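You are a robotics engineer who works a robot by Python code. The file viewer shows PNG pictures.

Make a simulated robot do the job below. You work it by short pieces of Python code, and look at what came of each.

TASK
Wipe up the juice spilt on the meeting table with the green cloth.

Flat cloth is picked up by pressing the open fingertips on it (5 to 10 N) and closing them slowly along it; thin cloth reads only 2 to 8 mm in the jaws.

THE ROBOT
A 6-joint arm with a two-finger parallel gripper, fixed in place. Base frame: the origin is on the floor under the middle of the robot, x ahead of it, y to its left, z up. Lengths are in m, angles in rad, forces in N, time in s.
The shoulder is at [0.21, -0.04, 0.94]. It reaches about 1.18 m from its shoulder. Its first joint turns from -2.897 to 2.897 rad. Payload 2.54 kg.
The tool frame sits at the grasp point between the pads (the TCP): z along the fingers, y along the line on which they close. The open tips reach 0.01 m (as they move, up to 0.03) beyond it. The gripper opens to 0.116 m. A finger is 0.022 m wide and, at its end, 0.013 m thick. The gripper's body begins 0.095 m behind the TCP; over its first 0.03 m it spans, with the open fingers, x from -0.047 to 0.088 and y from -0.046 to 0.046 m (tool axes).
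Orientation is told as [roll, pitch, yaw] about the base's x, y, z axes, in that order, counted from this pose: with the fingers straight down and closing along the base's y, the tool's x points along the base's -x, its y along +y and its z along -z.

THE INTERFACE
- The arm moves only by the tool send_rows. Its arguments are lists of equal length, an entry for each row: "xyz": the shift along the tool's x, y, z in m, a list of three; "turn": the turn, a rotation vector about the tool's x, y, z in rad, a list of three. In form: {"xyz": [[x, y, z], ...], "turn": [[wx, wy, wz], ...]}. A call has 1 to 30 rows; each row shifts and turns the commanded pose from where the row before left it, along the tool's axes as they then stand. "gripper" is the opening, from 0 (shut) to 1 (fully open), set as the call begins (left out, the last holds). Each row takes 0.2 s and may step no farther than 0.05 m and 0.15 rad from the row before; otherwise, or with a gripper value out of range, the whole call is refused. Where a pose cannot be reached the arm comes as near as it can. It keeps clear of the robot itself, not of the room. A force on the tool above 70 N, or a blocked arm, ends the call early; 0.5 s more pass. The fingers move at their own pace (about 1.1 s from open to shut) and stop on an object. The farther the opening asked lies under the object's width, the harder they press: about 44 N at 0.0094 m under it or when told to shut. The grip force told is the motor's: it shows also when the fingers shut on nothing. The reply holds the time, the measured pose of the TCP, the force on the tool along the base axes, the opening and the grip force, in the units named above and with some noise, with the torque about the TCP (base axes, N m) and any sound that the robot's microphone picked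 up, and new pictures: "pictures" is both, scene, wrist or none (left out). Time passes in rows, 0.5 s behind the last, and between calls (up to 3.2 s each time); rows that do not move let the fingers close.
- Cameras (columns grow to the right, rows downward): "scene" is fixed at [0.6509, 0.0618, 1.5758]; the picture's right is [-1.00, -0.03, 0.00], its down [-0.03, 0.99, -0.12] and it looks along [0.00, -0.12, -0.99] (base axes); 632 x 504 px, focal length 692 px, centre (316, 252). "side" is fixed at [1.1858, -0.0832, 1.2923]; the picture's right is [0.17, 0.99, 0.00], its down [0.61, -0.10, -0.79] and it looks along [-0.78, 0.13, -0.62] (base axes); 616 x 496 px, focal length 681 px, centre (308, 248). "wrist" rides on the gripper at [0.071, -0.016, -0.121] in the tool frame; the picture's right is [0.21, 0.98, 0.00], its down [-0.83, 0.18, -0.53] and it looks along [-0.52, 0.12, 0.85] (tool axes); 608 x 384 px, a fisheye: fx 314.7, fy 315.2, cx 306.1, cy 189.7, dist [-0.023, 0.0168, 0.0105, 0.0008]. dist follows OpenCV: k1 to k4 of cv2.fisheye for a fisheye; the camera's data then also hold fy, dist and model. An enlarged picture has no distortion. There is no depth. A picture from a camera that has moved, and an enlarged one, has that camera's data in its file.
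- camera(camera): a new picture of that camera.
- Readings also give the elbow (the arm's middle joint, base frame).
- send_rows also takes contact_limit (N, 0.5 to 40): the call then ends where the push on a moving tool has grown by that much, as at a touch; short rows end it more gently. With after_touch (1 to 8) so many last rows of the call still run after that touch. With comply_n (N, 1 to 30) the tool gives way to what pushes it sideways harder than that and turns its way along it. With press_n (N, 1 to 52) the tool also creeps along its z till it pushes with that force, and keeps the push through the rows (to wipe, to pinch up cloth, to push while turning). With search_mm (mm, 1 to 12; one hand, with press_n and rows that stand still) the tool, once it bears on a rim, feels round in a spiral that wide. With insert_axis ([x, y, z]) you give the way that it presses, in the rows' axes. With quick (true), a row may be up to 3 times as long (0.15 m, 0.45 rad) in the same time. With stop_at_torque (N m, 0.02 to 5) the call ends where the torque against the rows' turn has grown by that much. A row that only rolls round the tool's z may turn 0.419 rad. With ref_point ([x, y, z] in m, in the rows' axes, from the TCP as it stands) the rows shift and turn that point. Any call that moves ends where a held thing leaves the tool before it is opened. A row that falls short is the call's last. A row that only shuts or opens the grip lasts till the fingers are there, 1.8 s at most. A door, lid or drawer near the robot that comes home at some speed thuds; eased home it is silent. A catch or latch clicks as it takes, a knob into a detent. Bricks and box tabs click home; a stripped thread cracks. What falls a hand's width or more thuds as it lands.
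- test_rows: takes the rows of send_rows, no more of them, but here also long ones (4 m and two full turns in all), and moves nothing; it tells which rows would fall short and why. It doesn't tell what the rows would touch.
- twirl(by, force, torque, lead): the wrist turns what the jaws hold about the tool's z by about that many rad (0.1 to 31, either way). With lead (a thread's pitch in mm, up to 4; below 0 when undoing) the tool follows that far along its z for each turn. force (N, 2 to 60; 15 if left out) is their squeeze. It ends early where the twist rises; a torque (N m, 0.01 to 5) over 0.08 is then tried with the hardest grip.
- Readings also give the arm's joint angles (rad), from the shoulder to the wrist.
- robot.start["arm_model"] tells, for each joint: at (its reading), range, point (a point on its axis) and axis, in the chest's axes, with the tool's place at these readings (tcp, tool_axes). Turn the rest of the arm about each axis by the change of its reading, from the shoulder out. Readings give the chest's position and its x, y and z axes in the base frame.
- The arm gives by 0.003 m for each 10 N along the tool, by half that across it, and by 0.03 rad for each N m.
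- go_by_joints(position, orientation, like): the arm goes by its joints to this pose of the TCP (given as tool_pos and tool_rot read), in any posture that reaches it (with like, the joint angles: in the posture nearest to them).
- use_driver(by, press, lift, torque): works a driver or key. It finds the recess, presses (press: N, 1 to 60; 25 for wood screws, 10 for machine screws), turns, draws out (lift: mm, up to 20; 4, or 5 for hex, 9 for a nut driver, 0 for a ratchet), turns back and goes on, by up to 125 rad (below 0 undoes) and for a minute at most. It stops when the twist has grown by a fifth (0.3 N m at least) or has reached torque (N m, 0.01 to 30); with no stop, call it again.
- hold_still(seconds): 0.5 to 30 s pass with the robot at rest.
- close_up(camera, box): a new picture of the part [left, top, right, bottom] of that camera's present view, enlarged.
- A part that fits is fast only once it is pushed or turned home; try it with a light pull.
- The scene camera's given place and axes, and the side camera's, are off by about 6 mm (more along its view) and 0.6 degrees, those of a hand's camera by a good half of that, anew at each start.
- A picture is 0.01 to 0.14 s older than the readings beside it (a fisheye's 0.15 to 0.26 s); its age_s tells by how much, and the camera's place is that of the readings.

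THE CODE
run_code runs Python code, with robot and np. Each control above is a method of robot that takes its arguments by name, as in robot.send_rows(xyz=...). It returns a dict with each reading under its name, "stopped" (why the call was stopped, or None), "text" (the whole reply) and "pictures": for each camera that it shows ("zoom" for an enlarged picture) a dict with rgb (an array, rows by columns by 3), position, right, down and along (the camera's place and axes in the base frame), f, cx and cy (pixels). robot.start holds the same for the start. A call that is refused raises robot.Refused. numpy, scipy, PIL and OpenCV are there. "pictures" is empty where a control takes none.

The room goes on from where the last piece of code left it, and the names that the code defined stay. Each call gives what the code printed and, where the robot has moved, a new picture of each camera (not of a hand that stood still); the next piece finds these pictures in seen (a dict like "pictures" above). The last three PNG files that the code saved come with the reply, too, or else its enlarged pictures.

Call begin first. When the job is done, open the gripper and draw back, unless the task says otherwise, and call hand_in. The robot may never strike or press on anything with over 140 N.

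Request:
begin()

```text
The code runs in /workdir/runs/start0.
t: 0.0
tool_pos: [0.4771, -0.0613, 0.9682]
tool_rot: [0.0, -0.001, 0.0]
contact_force: [0.6, 0.1, -0.1]
torque: [0.01, 0.02, 0.02]
grip_width: 0.1159
grasp_force: 0.0
joint angles: [0.082, -0.485, 0.0, 1.881, 0.0, 1.571, -0.082]
elbow: [0.0046, -0.0213, 1.3333]
chest position: [0.2102, 0.0003, 0.9398]
chest axes: [[1.0, 0.0, -0.0005], [0.0, 1.0, 0.0002], [0.0005, -0.0002, 1.0]]
at 0 s; pictures: scene, wrist, side
```

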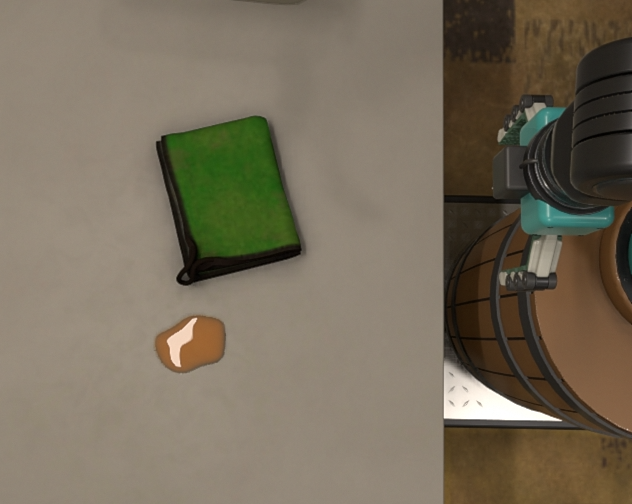

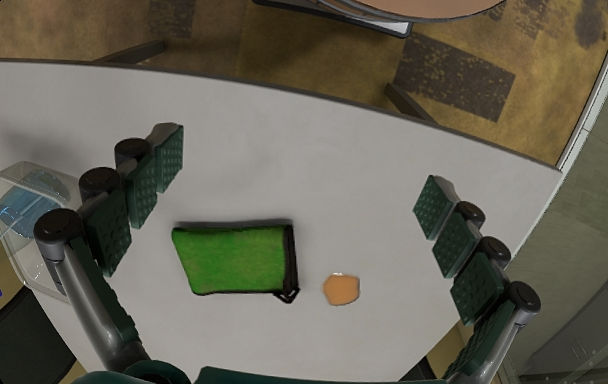

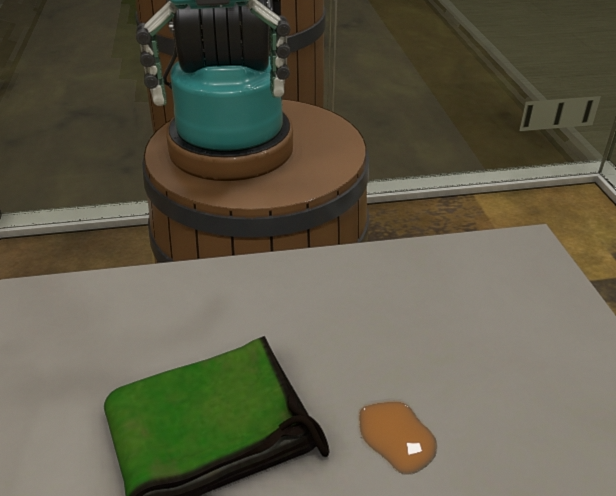

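```python
print(robot.start.keys())
for k,v in robot.start.items():
    if k not in('pictures','text'): print(k,v)
for k,p in robot.start['pictures'].items():
    print(k,{a:b for a,b in p.items() if a!='rgb'})
z1=robot.close_up(camera='scene',box=[130,90,370,400])
z2=robot.close_up(camera='side',box=[80,300,460,496])
z3=robot.close_up(camera='wrist',box=[140,180,400,340])
```

```text
dict_keys(['stopped', 'text', 't', 'tool_pos', 'tool_rot', 'contact_force', 'torque', 'grip_width', 'grasp_force', 'joint angles', 'elbow', 'chest position', 'chest axes', 'pictures', 'arm_model'])
stopped None
t 0.0
tool_pos [0.4771, -0.0613, 0.9682]
tool_rot [0.0, -0.001, 0.0]
contact_force [0.6, 0.1, -0.1]
torque [0.01, 0.02, 0.02]
grip_width 0.1159
grasp_force 0.0
joint angles [0.082, -0.485, 0.0, 1.881, 0.0, 1.571, -0.082]
elbow [0.0046, -0.0213, 1.3333]
chest position [0.2102, 0.0003, 0.9398]
chest axes [[1.0, 0.0, -0.0005], [0.0, 1.0, 0.0002], [0.0005, -0.0002, 1.0]]
arm_model {'at': [0.08221, -0.48607, 0.0, 1.88146, 0.00052, 1.57027, -0.08238], 'range': [[-2.86234, 2.86234], [-0.90757, 1.46608], [0.0, 0.0], [0.48869, 2.9147], [-2.86234, 2.86234], [-2.00713, 2.00713], [-3.00197, 3.00197]], 'point': [[-0.0004, -0.0398, -0.1592], [-0.0004, -0.0398, 0.0008], [-0.0627, -0.0346, 0.1189], [-0.2079, -0.0226, 0.3943], [0.1668, -0.0535, 0.2739], [0.2665, -0.0617, 0.2739], [0.2665, -0.0617, 0.2089]], 'axis': [[0.0005, -0.0002, -1.0], [0.0, 0.0, 0.0], [0.0, 0.0, 0.0], [0.0, 0.0, 0.0], [0.9966, -0.082, 0.0005], [0.082, 0.9966, 0.0003], [0.001, 0.0002, -1.0]], 'slides': [False, False, False, False, False, False, False], 'tcp': [0.2667, -0.0616, 0.0289], 'tool_axes': [[-1.0, -0.0002, -0.001], [-0.0002, 1.0, 0.0002], [0.001, 0.0002, -1.0]]}
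scene {'position': array([0.6509, 0.0618, 1.5758]), 'right': array([-0.9996, -0.0285,  0.    ]), 'down': array([-0.0283,  0.9923, -0.1203]), 'along': array([ 0.0034, -0.1202, -0.9927]), 'f': 692.4, 'cx': 316.0, 'cy': 252.0, 'age_s': 0.062}
wrist {'position': array([ 0.4067, -0.0771,  1.0884]), 'right': array([-2.143e-01,  9.768e-01,  9.000e-04]), 'down': array([0.8262, 0.1807, 0.5336]), 'along': array([ 0.521 ,  0.1152, -0.8457]), 'f': 314.7, 'cx': 306.1, 'cy': 189.7, 'fy': 315.2, 'dist': array([-0.023 ,  0.0168,  0.0105,  0.0008]), 'model': 'fisheye', 'age_s': 0.2}
side {'position': array([ 1.1858, -0.0832,  1.2923]), 'right': array([0.1659, 0.9861, 0.    ]), 'down': array([ 0.6078, -0.1022, -0.7875]), 'along': array([-0.7765,  0.1306, -0.6164]), 'f': 681.4, 'cx': 308.0, 'cy': 248.0, 'age_s': 0.057}
at 0 s; pictures: 002_zoom.png, 003_zoom.png, 004_zoom.png
```

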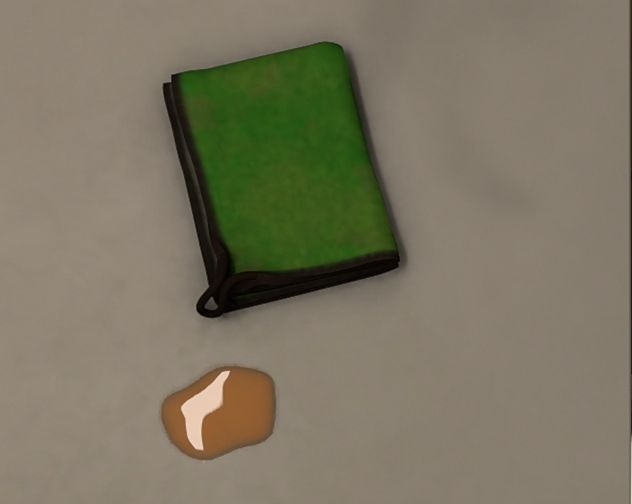

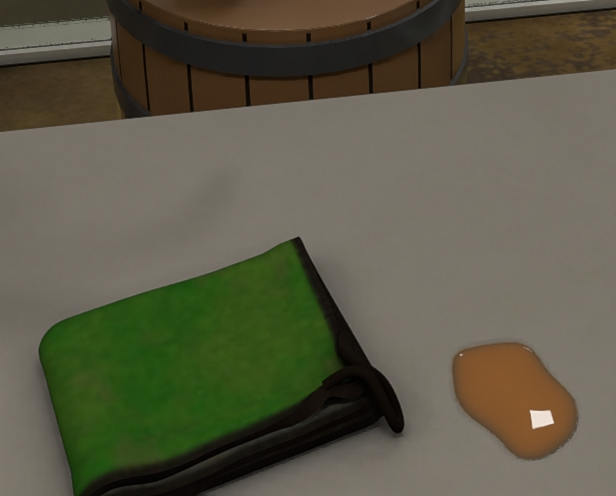

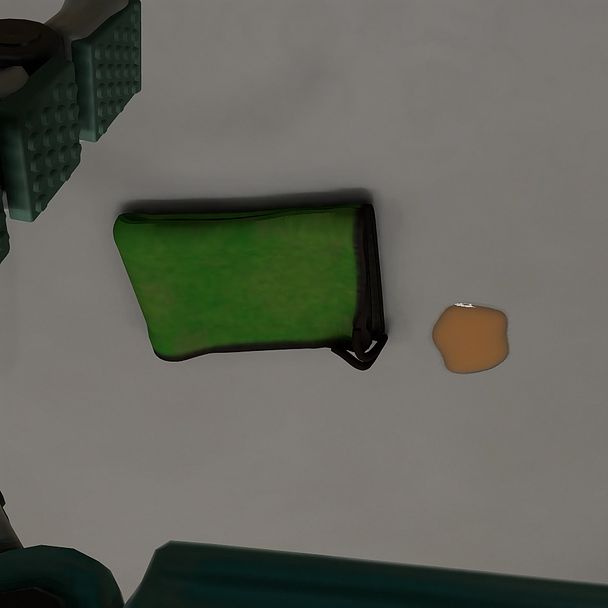

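```python
import cv2
from PIL import Image
def ray(p,u,v):
    if p.get('model')=='fisheye':
        K=np.array([[p['f'],0,p['cx']],[0,p['fy'],p['cy']],[0,0,1]])
        a=cv2.fisheye.undistortPoints(np.array([[[u,v]]],float),K,np.array(p['dist']))[0,0]
    else: a=[(u-p['cx'])/p['f'],(v-p['cy'])/p['f']]
    d=a[0]*p['right']+a[1]*p['down']+p['along']
    return p['position'],d/np.linalg.norm(d)
def tri(*rs):
    A=np.zeros((3,3));b=np.zeros(3)
    for o,d in rs:
        M=np.eye(3)-np.outer(d,d);A+=M;b+=M@o
    x=np.linalg.solve(A,b)
    return x,[round(float(np.linalg.norm(np.cross(x-o,d))),4) for o,d in rs]
def onz(p,u,v,z):
    o,d=ray(p,u,v);return o+d*(z-o[2])/d[2]
P0=robot.start['pictures'];sc,sd,wr=P0['scene'],P0['side'],P0['wrist']
print('puddle',tri(ray(sc,191,344),ray(sd,398,436),ray(wr,341.5,289)))
print('puddle',tri(ray(sc,191,344),ray(sd,398,436)))
print('corner +y near',tri(ray(sc,300,248),ray(sd,264,338),ray(wr,291,226)))
print('corner -y near',tri(ray(sc,264,118),ray(sd,107,398),ray(wr,173,230)))
print('loop',tri(ray(sc,181,283),ray(sd,326,455),ray(wr,289,302)))
for z in (0.72,0.74,0.76):
    print(z,onz(sc,443,100,z),onz(sc,443,490,z),onz(sd,0,279,z),onz(sd,546,225,z))
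```

```text
puddle (array([0.79978384, 0.07229415, 0.74378952]), [0.0034, 0.0024, 0.0013])
puddle (array([0.79897978, 0.07306307, 0.74190556]), [0.0027, 0.0027])
corner +y near (array([ 0.66947106, -0.04164204,  0.76335123]), [0.0034, 0.0031, 0.0027])
corner -y near (array([ 0.72008389, -0.20449832,  0.75843564]), [0.0049, 0.0024, 0.0026])
loop (array([ 0.81897223, -0.00500773,  0.76421285]), [0.0123, 0.0035, 0.0111])
0.72 [ 0.49703167 -0.24221279  0.72      ] [0.49392204 0.2402824  0.72      ] [ 0.46291992 -0.36379016  0.72      ] [0.46868173 0.38106395 0.72      ]
0.74 [ 0.50062757 -0.23510803  0.74      ] [0.49759061 0.23611128 0.74      ] [ 0.4881822  -0.35398446  0.74      ] [0.49374265 0.36483945 0.74      ]
0.76 [ 0.50422346 -0.22800327  0.76      ] [0.50125917 0.23194015 0.76      ] [ 0.51344447 -0.34417876  0.76      ] [0.51880357 0.34861496 0.76      ]
at 0 s; pictures: none, as the robot has not moved
```

```python
from scipy.spatial.transform import Rotation as Rot
R0=np.diag([-1.,1,-1])
def Rm(rpy): return Rot.from_euler('xyz',rpy).as_matrix()@R0
last=dict(robot.start)
def show(r):
    print({k:r.get(k) for k in('t','tool_pos','tool_rot','contact_force','torque','grip_width','grasp_force','stopped')})
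def send(**k):
    global last
    r=robot.send_rows(**k);last=r;show(r);return r
def rows(pos,rpy=None,step=0.03,rs=0.1):
    p0=np.array(last['tool_pos']);Ra=Rm(last['tool_rot'])
    Rb=Ra if rpy is None else Rm(rpy)
    rv=Rot.from_matrix(Ra.T@Rb).as_rotvec();d=np.array(pos)-p0
    n=int(max(1,np.ceil(np.linalg.norm(d)/step),np.ceil(np.linalg.norm(rv)/rs)))
    X=[];T=[];R=Ra.copy()
    for i in range(n):
        X.append((R.T@(d/n)).tolist());T.append((rv/n).tolist());R=R@Rot.from_rotvec(rv/n).as_matrix()
    return X,T
def goto(pos,rpy=None,step=0.03,rs=0.1,**k):
    X,T=rows(pos,rpy,step,rs);return send(xyz=X,turn=T,**k)
cs=[onz(sc,u,v,0.76) for u,v in [(266,116),(161,136),(187,268),(301,250)]]
for c in cs: print(c)
C=np.mean(cs,0);print(C)
a=(cs[3]-cs[0])+(cs[2]-cs[1]);b=(cs[1]-cs[0])+(cs[2]-cs[3]);print(a/2,np.arctan2(-a[0],a[1]),b/2,np.arctan2(b[1],b[0]))
for u,v in [(155,345),(225,340),(200,316),(182,372)]: print(onz(sc,u,v,0.745))
X,T=rows([C[0],C[1],0.87],[0,0,0.25]);print(robot.test_rows(xyz=X,turn=T)['text'])
goto([C[0],C[1],0.87],[0,0,0.25])
```

```text
[ 0.71920865 -0.20173529  0.76      ]
[ 0.84543351 -0.17312528  0.76      ]
[ 0.80576992 -0.0135617   0.76      ]
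[ 0.67156468 -0.03886359  0.76      ]
[ 0.76049419 -0.10682146  0.76      ]
[-0.04365378  0.16121764  0.        ] 0.26443445841194796 [0.13021505 0.02695595 0.        ] 0.20412774839199088
[0.84197827 0.07802976 0.745     ]
[0.75901853 0.06976291 0.745     ]
[0.79015053 0.0421809  0.745     ]
[0.8082383  0.10876135 0.745     ]
every row is in reach
{'t': 3.3, 'tool_pos': [0.7601, -0.1079, 0.8701], 'tool_rot': [0.004, 0.003, 0.248], 'contact_force': [0.4, 0.2, 0.5], 'torque': [-0.01, -0.01, 0.01], 'grip_width': 0.1159, 'grasp_force': 0.1, 'stopped': None}
at 3 s; pictures: scene, wrist, side
```

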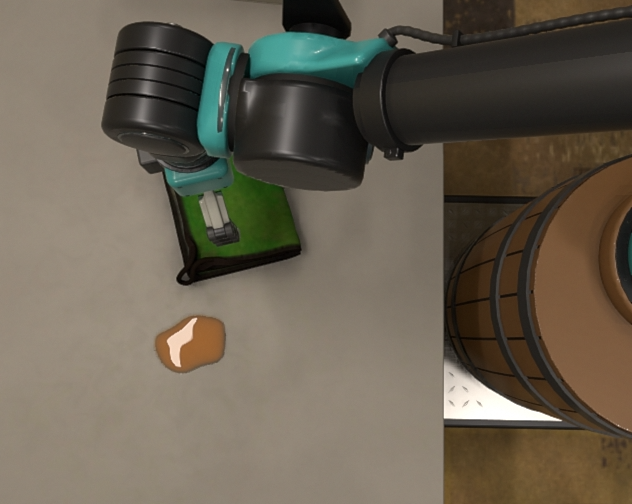

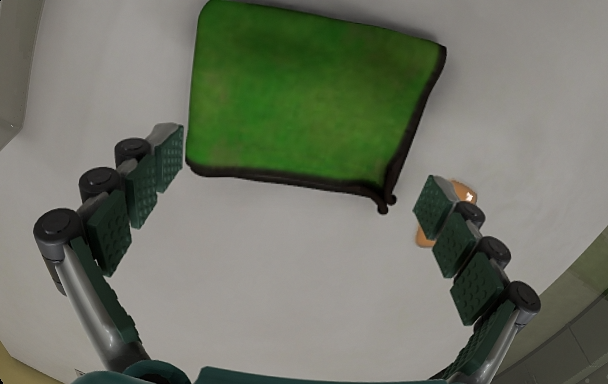

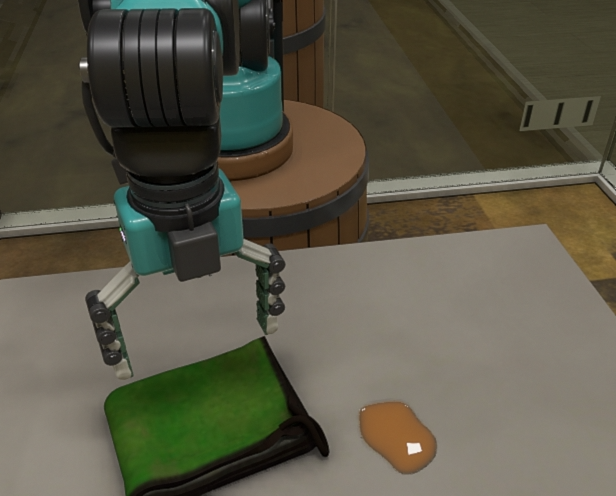

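```python
W=seen['wrist']
print(tri(ray(W,444,47),ray(sc,300,248),ray(sd,264,338)))
print(tri(ray(W,207,2),ray(sc,264,118),ray(sd,107,398)))
print(tri(ray(W,188,168),ray(sc,161,137)))
goto([0.760,-0.107,0.815],[0,0,0.24],gripper=0.7)
send(xyz=[[0,0,0]]*4,turn=[[0,0,0]]*4)
r=send(xyz=[[0,0,0.003]]*22,turn=[[0,0,0]]*22,contact_limit=3)
print(r['text'])
```

```text
(array([ 0.66993232, -0.04142105,  0.76863758]), [0.0041, 0.003, 0.0032])
(array([ 0.71890676, -0.20457596,  0.75819927]), [0.0036, 0.0054, 0.0022])
(array([ 0.84345947, -0.17087366,  0.77122485]), [0.0022, 0.0022])
{'t': 4.4, 'tool_pos': [0.761, -0.1069, 0.8148], 'tool_rot': [-0.005, -0.001, 0.245], 'contact_force': [-0.6, 0.2, 0.8], 'torque': [0.01, 0.0, 0.03], 'grip_width': 0.0806, 'grasp_force': 0.0, 'stopped': None}
{'t': 5.3, 'tool_pos': [0.761, -0.1069, 0.8149], 'tool_rot': [-0.005, -0.001, 0.247], 'contact_force': [-0.6, -0.4, -0.1], 'torque': [-0.02, -0.01, -0.01], 'grip_width': 0.0806, 'grasp_force': 0.0, 'stopped': None}
{'t': 8.0, 'tool_pos': [0.7609, -0.1063, 0.7878], 'tool_rot': [-0.003, -0.001, 0.247], 'contact_force': [1.8, -0.4, 2.6], 'torque': [0.03, 0.01, 0.01], 'grip_width': 0.0813, 'grasp_force': 0.8, 'stopped': "stopped in row 11: the force on the tool changed by as much as was asked; the commanded pose now lies on the row's line, as far along as the tool got"}
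t: 8.0
tool_pos: [0.7609, -0.1063, 0.7878]
tool_rot: [-0.003, -0.001, 0.247]
contact_force: [1.8, -0.4, 2.6]
torque: [0.03, 0.01, 0.01]
grip_width: 0.0813
grasp_force: 0.8
joint angles: [0.119, 0.466, 0.0, 2.445, -0.003, 1.567, -0.365]
elbow: [0.41, -0.0638, 1.337]
joints allow a turn about the tool's z of: [3.316, -2.618]
chest position: [0.2106, 0.0001, 0.9397]
chest axes: [[1.0, 0.0, -0.0008], [0.0, 1.0, 0.0004], [0.0008, -0.0004, 1.0]]
stopped in row 11: the force on the tool changed by as much as was asked; the commanded pose now lies on the row's line, as far along as the tool got
at 8 s; pictures: scene, wrist, side
```

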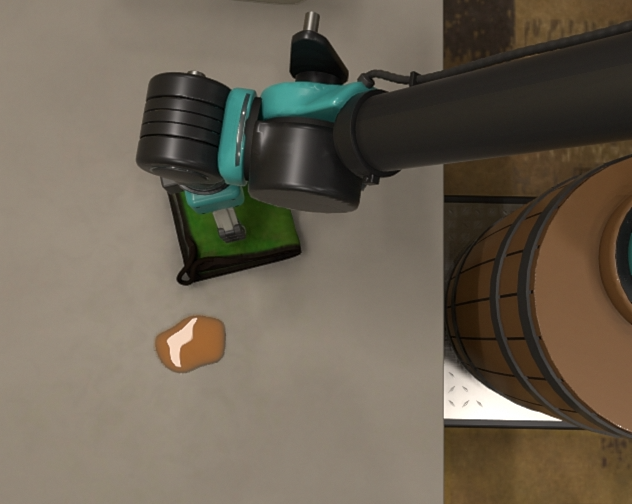

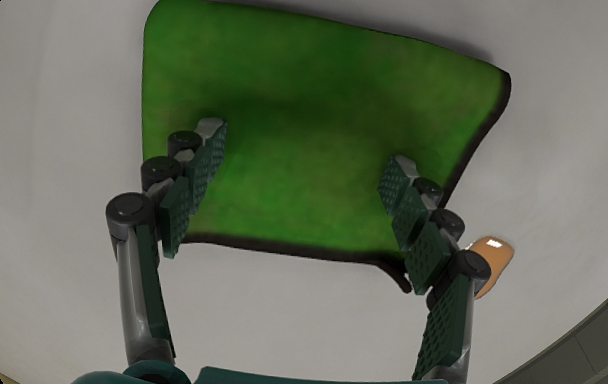

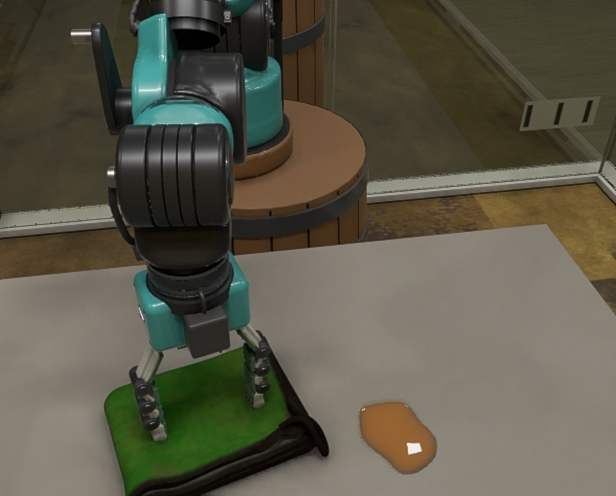

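```python
Z=lambda n:dict(xyz=[[0,0,0]]*n,turn=[[0,0,0]]*n)
send(**Z(6),press_n=7)
for g in (0.6,0.5,0.4,0.3):
    send(**Z(3),press_n=7,gripper=g)
```

```text
{'t': 9.9, 'tool_pos': [0.7609, -0.1053, 0.7865], 'tool_rot': [-0.003, -0.002, 0.247], 'contact_force': [1.4, 0.1, 5.9], 'torque': [0.04, 0.01, -0.01], 'grip_width': 0.0813, 'grasp_force': 1.4, 'stopped': None}
{'t': 11.3, 'tool_pos': [0.7609, -0.1066, 0.7887], 'tool_rot': [-0.002, -0.001, 0.243], 'contact_force': [0.1, 0.0, 8.3], 'torque': [0.01, -0.01, 0.02], 'grip_width': 0.0698, 'grasp_force': 3.1, 'stopped': None}
{'t': 12.7, 'tool_pos': [0.7602, -0.1076, 0.7917], 'tool_rot': [0.0, -0.001, 0.244], 'contact_force': [1.6, 1.3, 7.8], 'torque': [0.03, -0.03, 0.01], 'grip_width': 0.0571, 'grasp_force': 2.0, 'stopped': None}
{'t': 14.1, 'tool_pos': [0.7609, -0.1071, 0.792], 'tool_rot': [0.0, -0.001, 0.244], 'contact_force': [-1.2, -0.5, 9.0], 'torque': [-0.05, 0.01, -0.01], 'grip_width': 0.0452, 'grasp_force': 1.5, 'stopped': None}
{'t': 15.5, 'tool_pos': [0.7607, -0.1062, 0.7925], 'tool_rot': [0.0, 0.002, 0.246], 'contact_force': [0.1, 0.2, 8.0], 'torque': [0.0, -0.02, 0.0], 'grip_width': 0.0344, 'grasp_force': 3.0, 'stopped': None}
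at 16 s; pictures: scene, wrist, side
```

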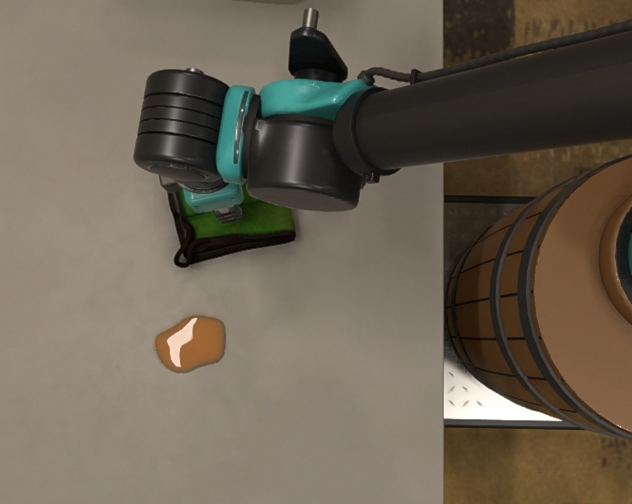

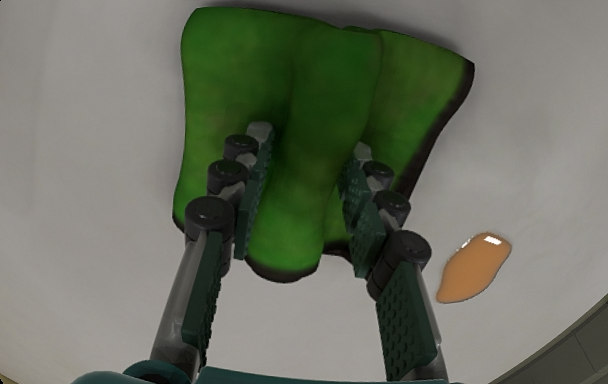

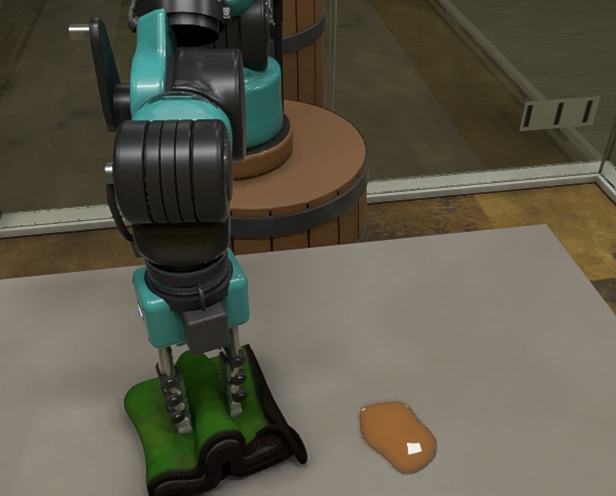

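```python
for g in (0.2,0.1,0.0):
    send(**Z(3),press_n=7,gripper=g)
send(**Z(3))
```

```text
{'t': 16.7, 'tool_pos': [0.7606, -0.1061, 0.7928], 'tool_rot': [0.002, 0.003, 0.248], 'contact_force': [-0.9, -0.9, 6.7], 'torque': [-0.04, 0.05, 0.05], 'grip_width': 0.0254, 'grasp_force': 9.3, 'stopped': None}
{'t': 18.4, 'tool_pos': [0.7608, -0.1057, 0.7946], 'tool_rot': [-0.001, 0.003, 0.248], 'contact_force': [0.8, 0.0, 7.8], 'torque': [0.13, 0.05, 0.02], 'grip_width': 0.0188, 'grasp_force': 31.7, 'stopped': None}
{'t': 19.1, 'tool_pos': [0.7609, -0.106, 0.7949], 'tool_rot': [0.003, 0.0, 0.243], 'contact_force': [-0.9, -0.1, 9.2], 'torque': [0.08, 0.04, 0.02], 'grip_width': 0.0177, 'grasp_force': 42.8, 'stopped': None}
{'t': 20.0, 'tool_pos': [0.7609, -0.106, 0.795], 'tool_rot': [0.003, 0.0, 0.243], 'contact_force': [0.2, 0.7, 8.1], 'torque': [0.11, 0.0, 0.02], 'grip_width': 0.0177, 'grasp_force': 43.6, 'stopped': None}
at 20 s; pictures: scene, wrist, side
```

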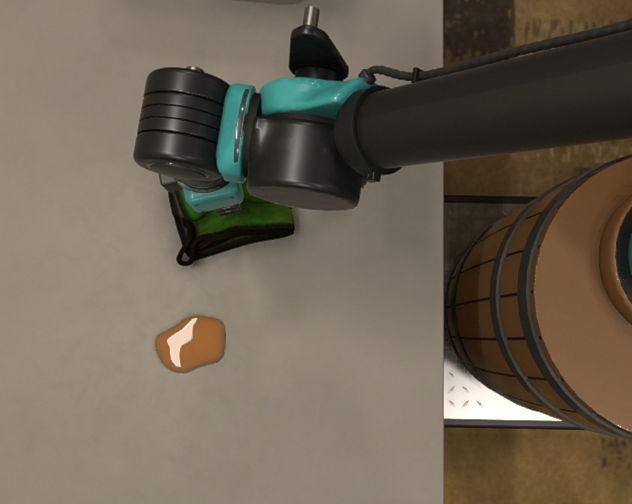

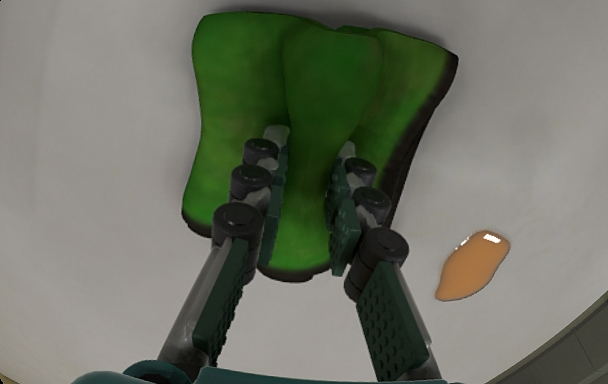

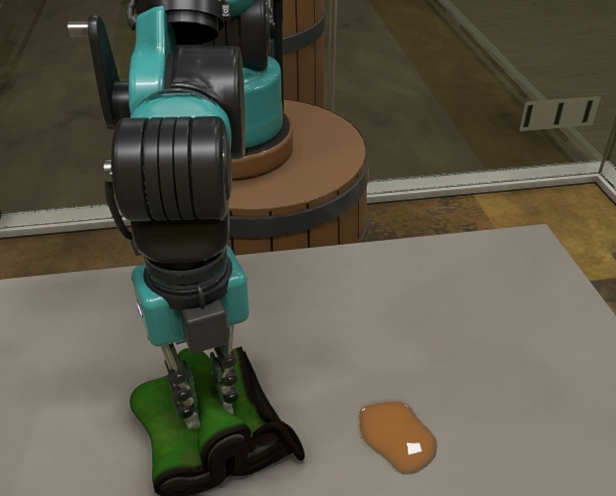

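```python
goto([0.761,-0.106,0.845],[0,0,0.243],step=0.01)
send(**Z(3))
```

```text
{'t': 25.6, 'tool_pos': [0.7595, -0.1055, 0.8411], 'tool_rot': [-0.005, -0.002, 0.244], 'contact_force': [0.2, -0.6, -0.6], 'torque': [0.09, 0.03, 0.04], 'grip_width': 0.0176, 'grasp_force': 41.2, 'stopped': None}
{'t': 26.5, 'tool_pos': [0.7596, -0.1056, 0.8409], 'tool_rot': [-0.005, -0.002, 0.244], 'contact_force': [-0.7, 0.1, -1.5], 'torque': [0.1, 0.01, 0.02], 'grip_width': 0.0176, 'grasp_force': 41.6, 'stopped': None}
at 27 s; pictures: scene, wrist, side
```

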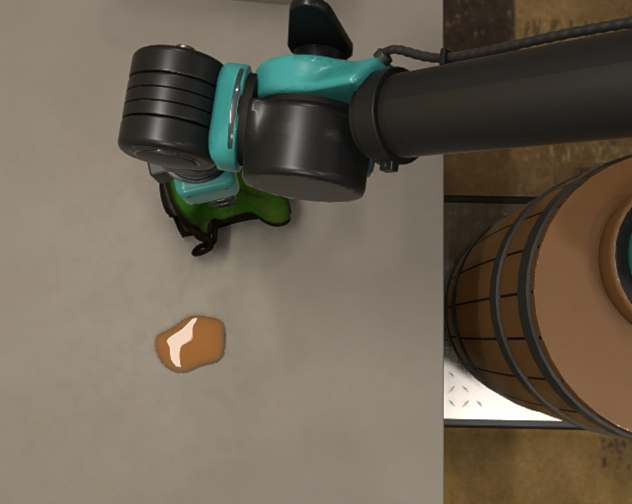

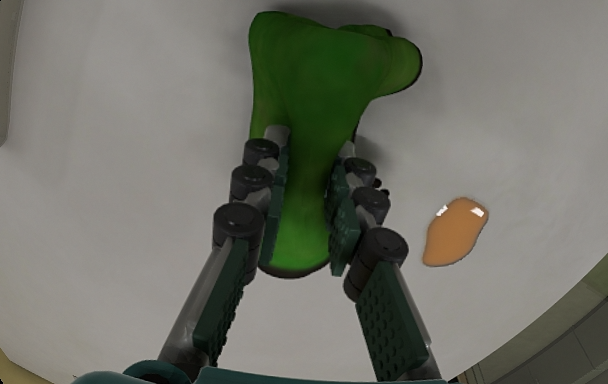

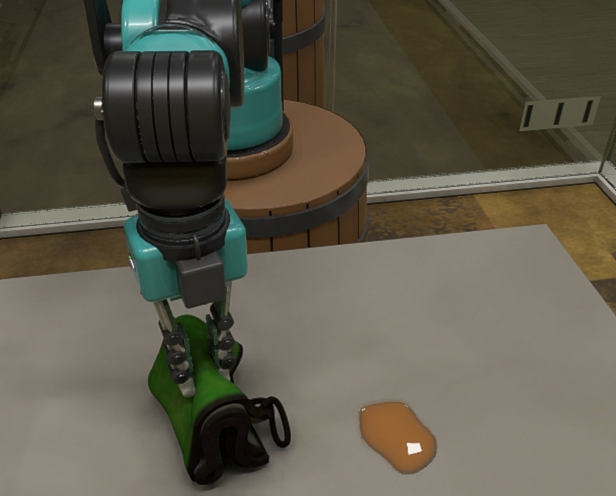

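```python
goto([0.760,-0.106,0.865],[0,0,0.243],step=0.012)
goto([0.824,-0.03,0.865],[0,0,0.243],step=0.015)
send(**Z(2))
im=[robot.camera(camera='side')['pictures']['side']['rgb']]
Image.fromarray(im[0]).save('hang.png')
r=send(xyz=[[0,0,0.004]]*20,turn=[[0,0,0]]*20,contact_limit=6)
```

```text
{'t': 27.5, 'tool_pos': [0.7607, -0.1069, 0.8646], 'tool_rot': [-0.005, -0.002, 0.244], 'contact_force': [0.3, -0.8, 1.5], 'torque': [0.09, 0.05, 0.02], 'grip_width': 0.0176, 'grasp_force': 40.9, 'stopped': None}
{'t': 29.5, 'tool_pos': [0.8241, -0.0295, 0.8678], 'tool_rot': [0.003, 0.0, 0.244], 'contact_force': [0.2, 0.4, 0.0], 'torque': [0.05, 0.04, 0.04], 'grip_width': 0.0176, 'grasp_force': 41.3, 'stopped': None}
{'t': 30.2, 'tool_pos': [0.824, -0.0297, 0.8678], 'tool_rot': [0.003, -0.002, 0.244], 'contact_force': [-0.2, 0.9, -0.5], 'torque': [0.05, 0.0, 0.03], 'grip_width': 0.0176, 'grasp_force': 41.1, 'stopped': None}
{'t': 34.9, 'tool_pos': [0.8246, -0.0298, 0.8093], 'tool_rot': [0.005, -0.002, 0.242], 'contact_force': [1.3, 1.0, 2.8], 'torque': [0.06, 0.02, 0.01], 'grip_width': 0.0176, 'grasp_force': 40.9, 'stopped': "stopped in row 17: the force on the tool changed by as much as was asked; the commanded pose now lies on the row's line, as far along as the tool got"}
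at 35 s; pictures: scene, wrist, side, hang.png
```

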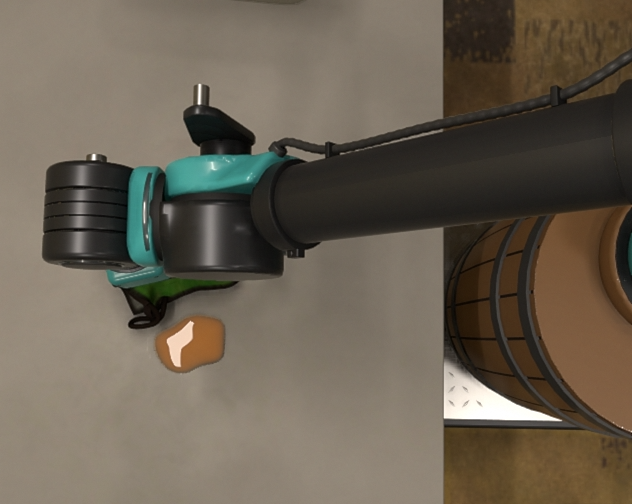

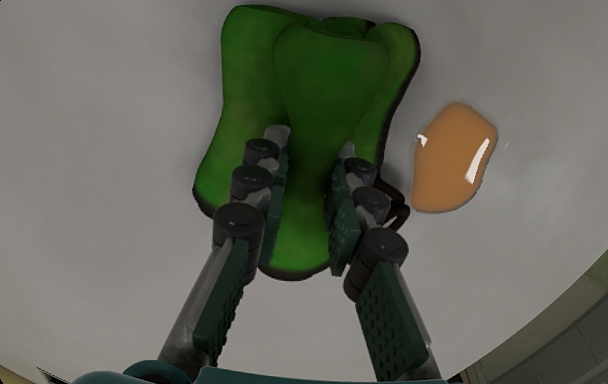

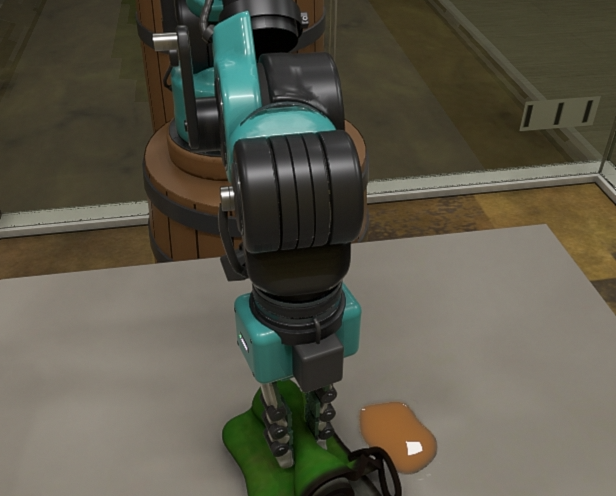

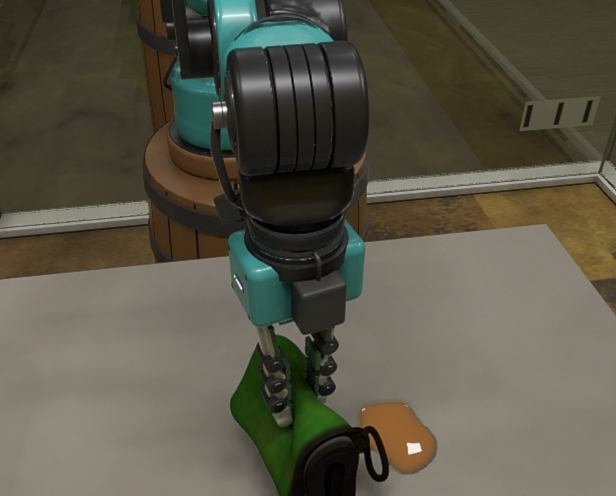

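```python
send(**Z(8),press_n=8)
send(xyz=[[0,0.005,0]]*20,turn=[[0,0,0]]*20,press_n=8)
```

```text
{'t': 36.6, 'tool_pos': [0.8246, -0.0304, 0.8072], 'tool_rot': [0.005, -0.002, 0.242], 'contact_force': [1.4, 1.0, 6.2], 'torque': [0.1, 0.04, 0.02], 'grip_width': 0.0176, 'grasp_force': 40.8, 'stopped': None}
{'t': 41.0, 'tool_pos': [0.8016, 0.0662, 0.803], 'tool_rot': [-0.004, -0.001, 0.241], 'contact_force': [0.7, -2.6, 6.9], 'torque': [-0.17, -0.01, -0.01], 'grip_width': 0.0176, 'grasp_force': 40.9, 'stopped': None}
at 41 s; pictures: scene, wrist, side
```

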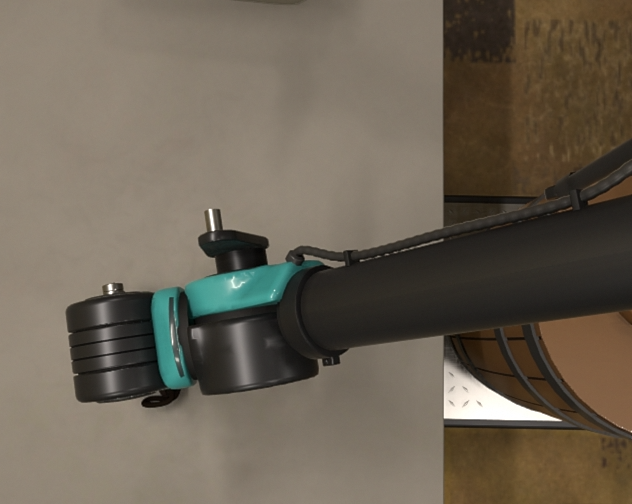

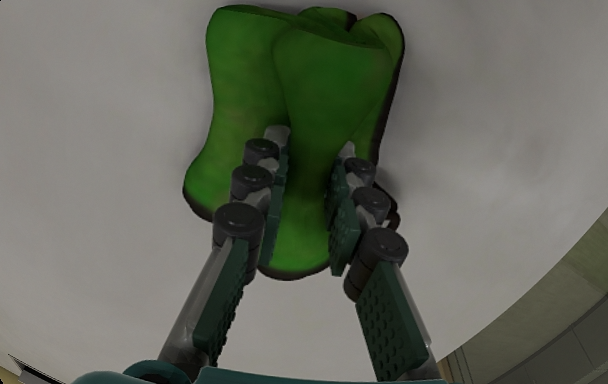

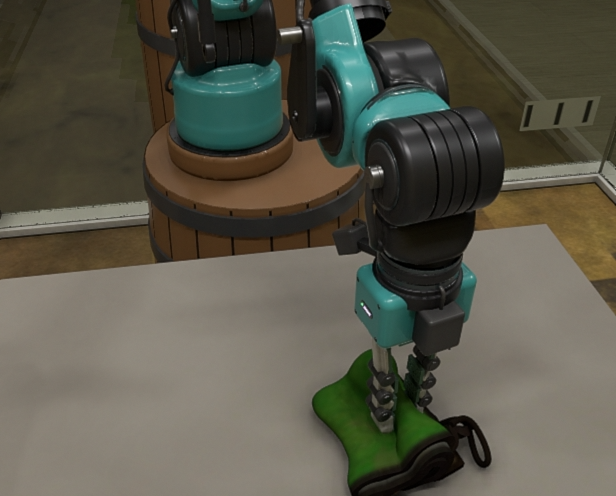

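```python
send(**Z(12),press_n=8)
send(xyz=[[0,0.005,0]]*24,turn=[[0,0,0]]*24,press_n=8)
```

```text
{'t': 43.8, 'tool_pos': [0.8015, 0.0662, 0.8025], 'tool_rot': [-0.002, -0.003, 0.241], 'contact_force': [0.9, -1.6, 8.3], 'torque': [-0.13, -0.02, -0.02], 'grip_width': 0.0176, 'grasp_force': 41.5, 'stopped': None}
{'t': 49.1, 'tool_pos': [0.7727, 0.1839, 0.8041], 'tool_rot': [-0.004, -0.001, 0.241], 'contact_force': [0.1, -2.4, 7.0], 'torque': [-0.16, -0.02, -0.02], 'grip_width': 0.0176, 'grasp_force': 41.5, 'stopped': None}
at 49 s; pictures: scene, wrist, side
```

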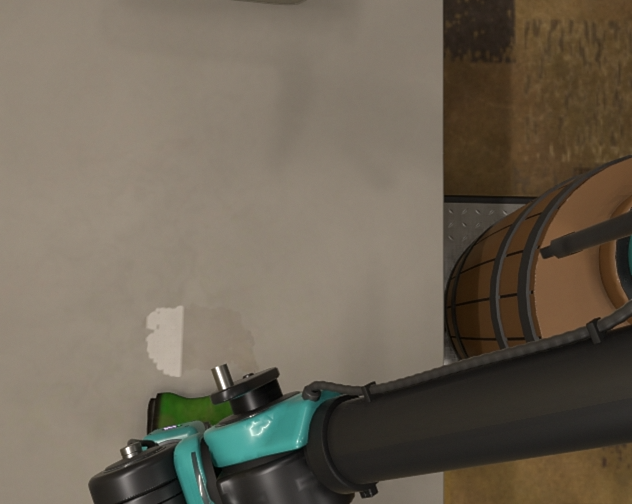

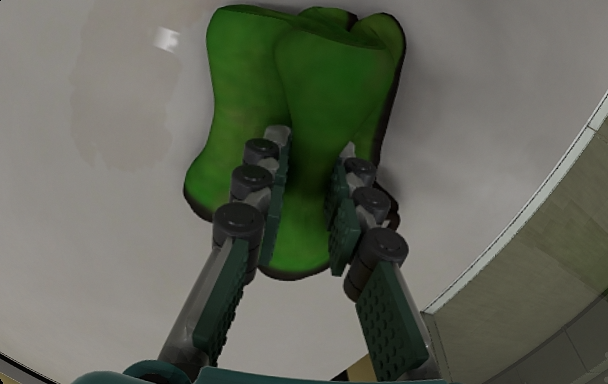

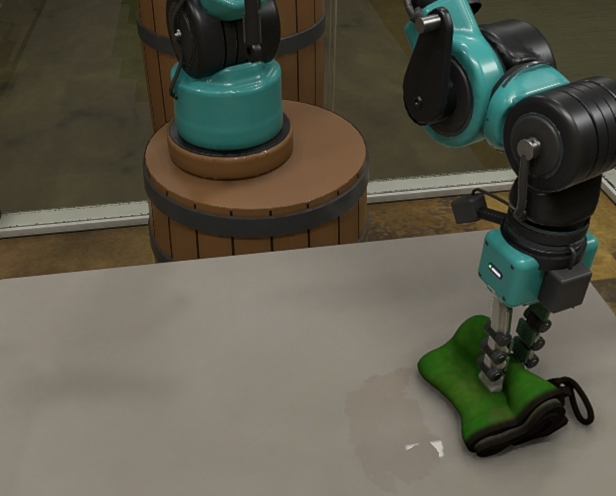

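```python
z=robot.close_up(camera='scene',box=[110,270,290,420])
z=robot.close_up(camera='side',box=[310,350,490,496])
z=robot.close_up(camera='wrist',box=[30,0,230,200])
for u,v in [(145,345),(165,306),(240,312),(253,345),(180,378)]: print(onz(sc,u,v,0.745))
for u,v in [(345,420),(375,373),(410,368),(440,440),(425,485),(385,490)]: print(onz(sd,u,v,0.745))
```

```text
[0.853867   0.07836873 0.745     ]
[0.83262276 0.03145956 0.745     ]
[0.74255567 0.03605595 0.745     ]
[0.72546869 0.07470791 0.745     ]
[0.81024014 0.11582164 0.745     ]
[0.7735234  0.02311211 0.745     ]
[0.71918866 0.06700148 0.745     ]
[0.71856161 0.10540722 0.745     ]
[0.81163875 0.1079798  0.745     ]
[0.85592536 0.07931865 0.745     ]
[0.85482846 0.04245711 0.745     ]
at 49 s; pictures: 038_zoom.png, 039_zoom.png, 040_zoom.png
```

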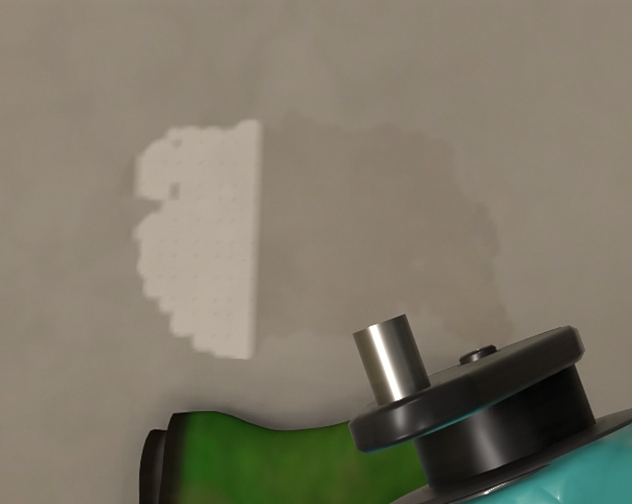

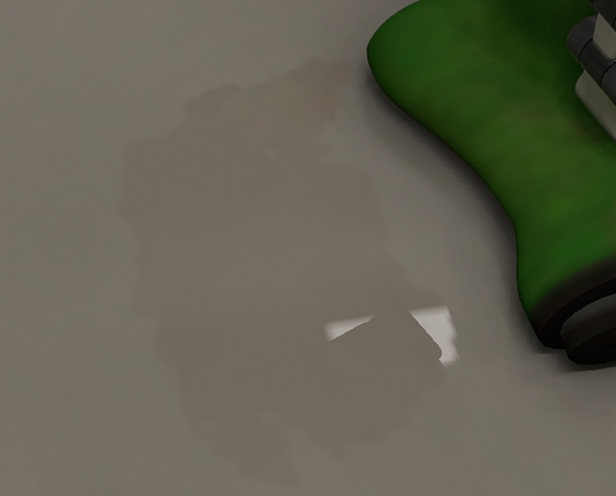

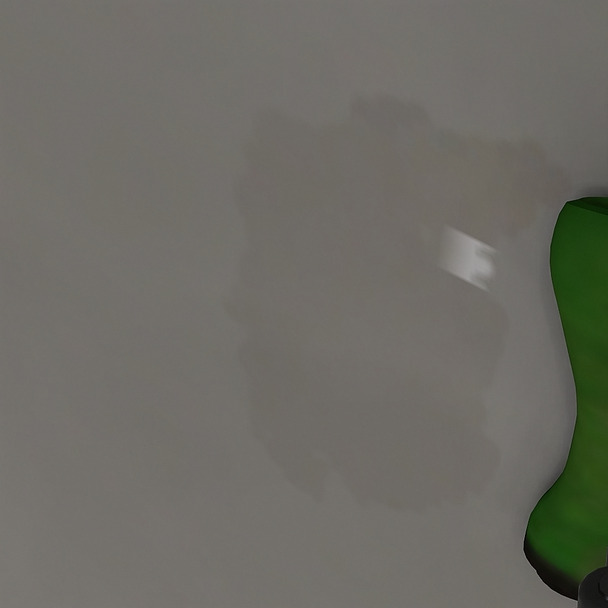

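```python
def wipe(x,y,step=0.007,press=9):
    p=np.array(last['tool_pos']);d=np.array([x-p[0],y-p[1],0]);R=Rm(last['tool_rot'])
    n=int(np.ceil(np.linalg.norm(d)/step));s=R.T@d/n;s[2]=0
    while n>0:
        m=min(n,30);n-=m
        r=send(xyz=[s.tolist()]*m,turn=[[0,0,0]]*m,press_n=press)
        if r['stopped']: raise RuntimeError(r['stopped'])
wipe(0.745,0.175)
wipe(0.750,-0.01)
wipe(0.830,-0.01)
wipe(0.825,0.16)
wipe(0.785,0.16)
wipe(0.790,-0.07)
```

```text
{'t': 50.5, 'tool_pos': [0.7447, 0.1755, 0.8036], 'tool_rot': [0.001, 0.003, 0.241], 'contact_force': [1.5, 1.8, 8.6], 'torque': [-0.02, -0.07, -0.02], 'grip_width': 0.0176, 'grasp_force': 41.2, 'stopped': None}
{'t': 56.4, 'tool_pos': [0.7507, -0.0077, 0.8022], 'tool_rot': [0.007, 0.006, 0.24], 'contact_force': [0.6, 2.7, 9.1], 'torque': [0.13, 0.04, -0.05], 'grip_width': 0.0176, 'grasp_force': 40.5, 'stopped': None}
{'t': 59.4, 'tool_pos': [0.8295, -0.01, 0.8023], 'tool_rot': [0.006, 0.009, 0.24], 'contact_force': [-3.5, -0.4, 8.1], 'torque': [0.03, 0.16, -0.02], 'grip_width': 0.0176, 'grasp_force': 41.1, 'stopped': None}
{'t': 64.9, 'tool_pos': [0.826, 0.1558, 0.8017], 'tool_rot': [-0.002, 0.007, 0.24], 'contact_force': [-1.3, -2.9, 8.4], 'torque': [-0.13, 0.05, 0.01], 'grip_width': 0.0176, 'grasp_force': 41.6, 'stopped': None}
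{'t': 66.8, 'tool_pos': [0.7849, 0.1602, 0.8012], 'tool_rot': [-0.001, 0.001, 0.239], 'contact_force': [2.1, -0.5, 7.0], 'torque': [-0.03, -0.08, -0.01], 'grip_width': 0.0176, 'grasp_force': 41.4, 'stopped': None}
{'t': 73.2, 'tool_pos': [0.7884, -0.0461, 0.8015], 'tool_rot': [0.01, 0.005, 0.237], 'contact_force': [-0.1, 2.0, 8.0], 'torque': [0.13, 0.0, -0.03], 'grip_width': 0.0176, 'grasp_force': 41.5, 'stopped': None}
{'t': 74.3, 'tool_pos': [0.7893, -0.0678, 0.8014], 'tool_rot': [0.01, 0.005, 0.237], 'contact_force': [0.6, 3.1, 9.4], 'torque': [0.13, 0.0, -0.05], 'grip_width': 0.0176, 'grasp_force': 41.2, 'stopped': None}
at 74 s; pictures: scene, wrist, side
```

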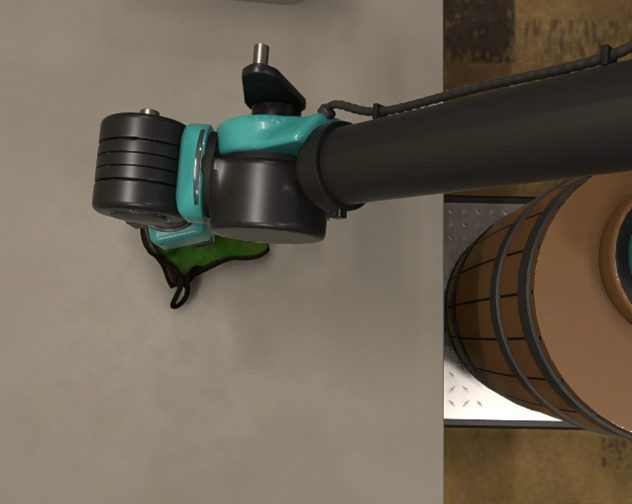

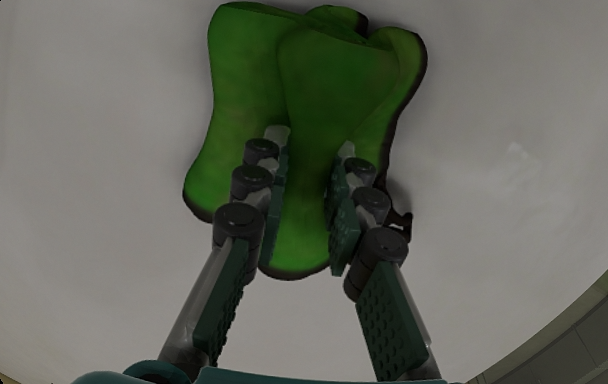

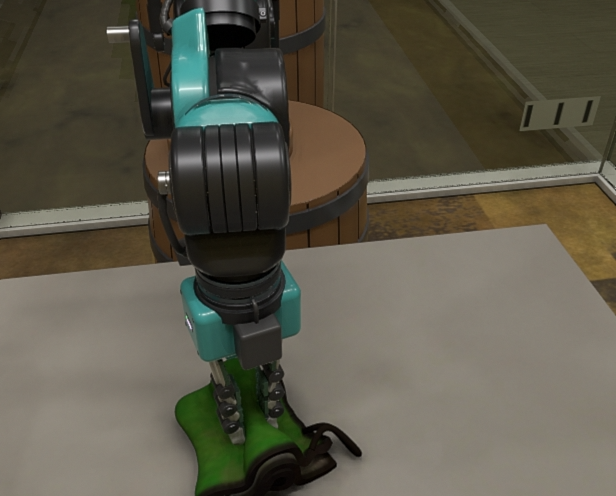

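```python
def enh(a,lo=2,hi=98):
    a=cv2.GaussianBlur(a.astype(np.float32),(0,0),1.2);m=np.median(a.reshape(-1,3),0)
    return np.clip((a-m)*5+128,0,255).astype(np.uint8)
def check():
    for n,c,b in (('a','scene',[70,270,340,500]),('b','side',[300,310,580,496]),('c','wrist',[400,40,608,280])):
        z=robot.close_up(camera=c,box=b)['pictures']['zoom']['rgb']
        Image.fromarray(np.hstack([z,enh(z)])).save(n+'.png')
check()
```

```text
at 74 s; pictures: a.png, b.png, c.png
```

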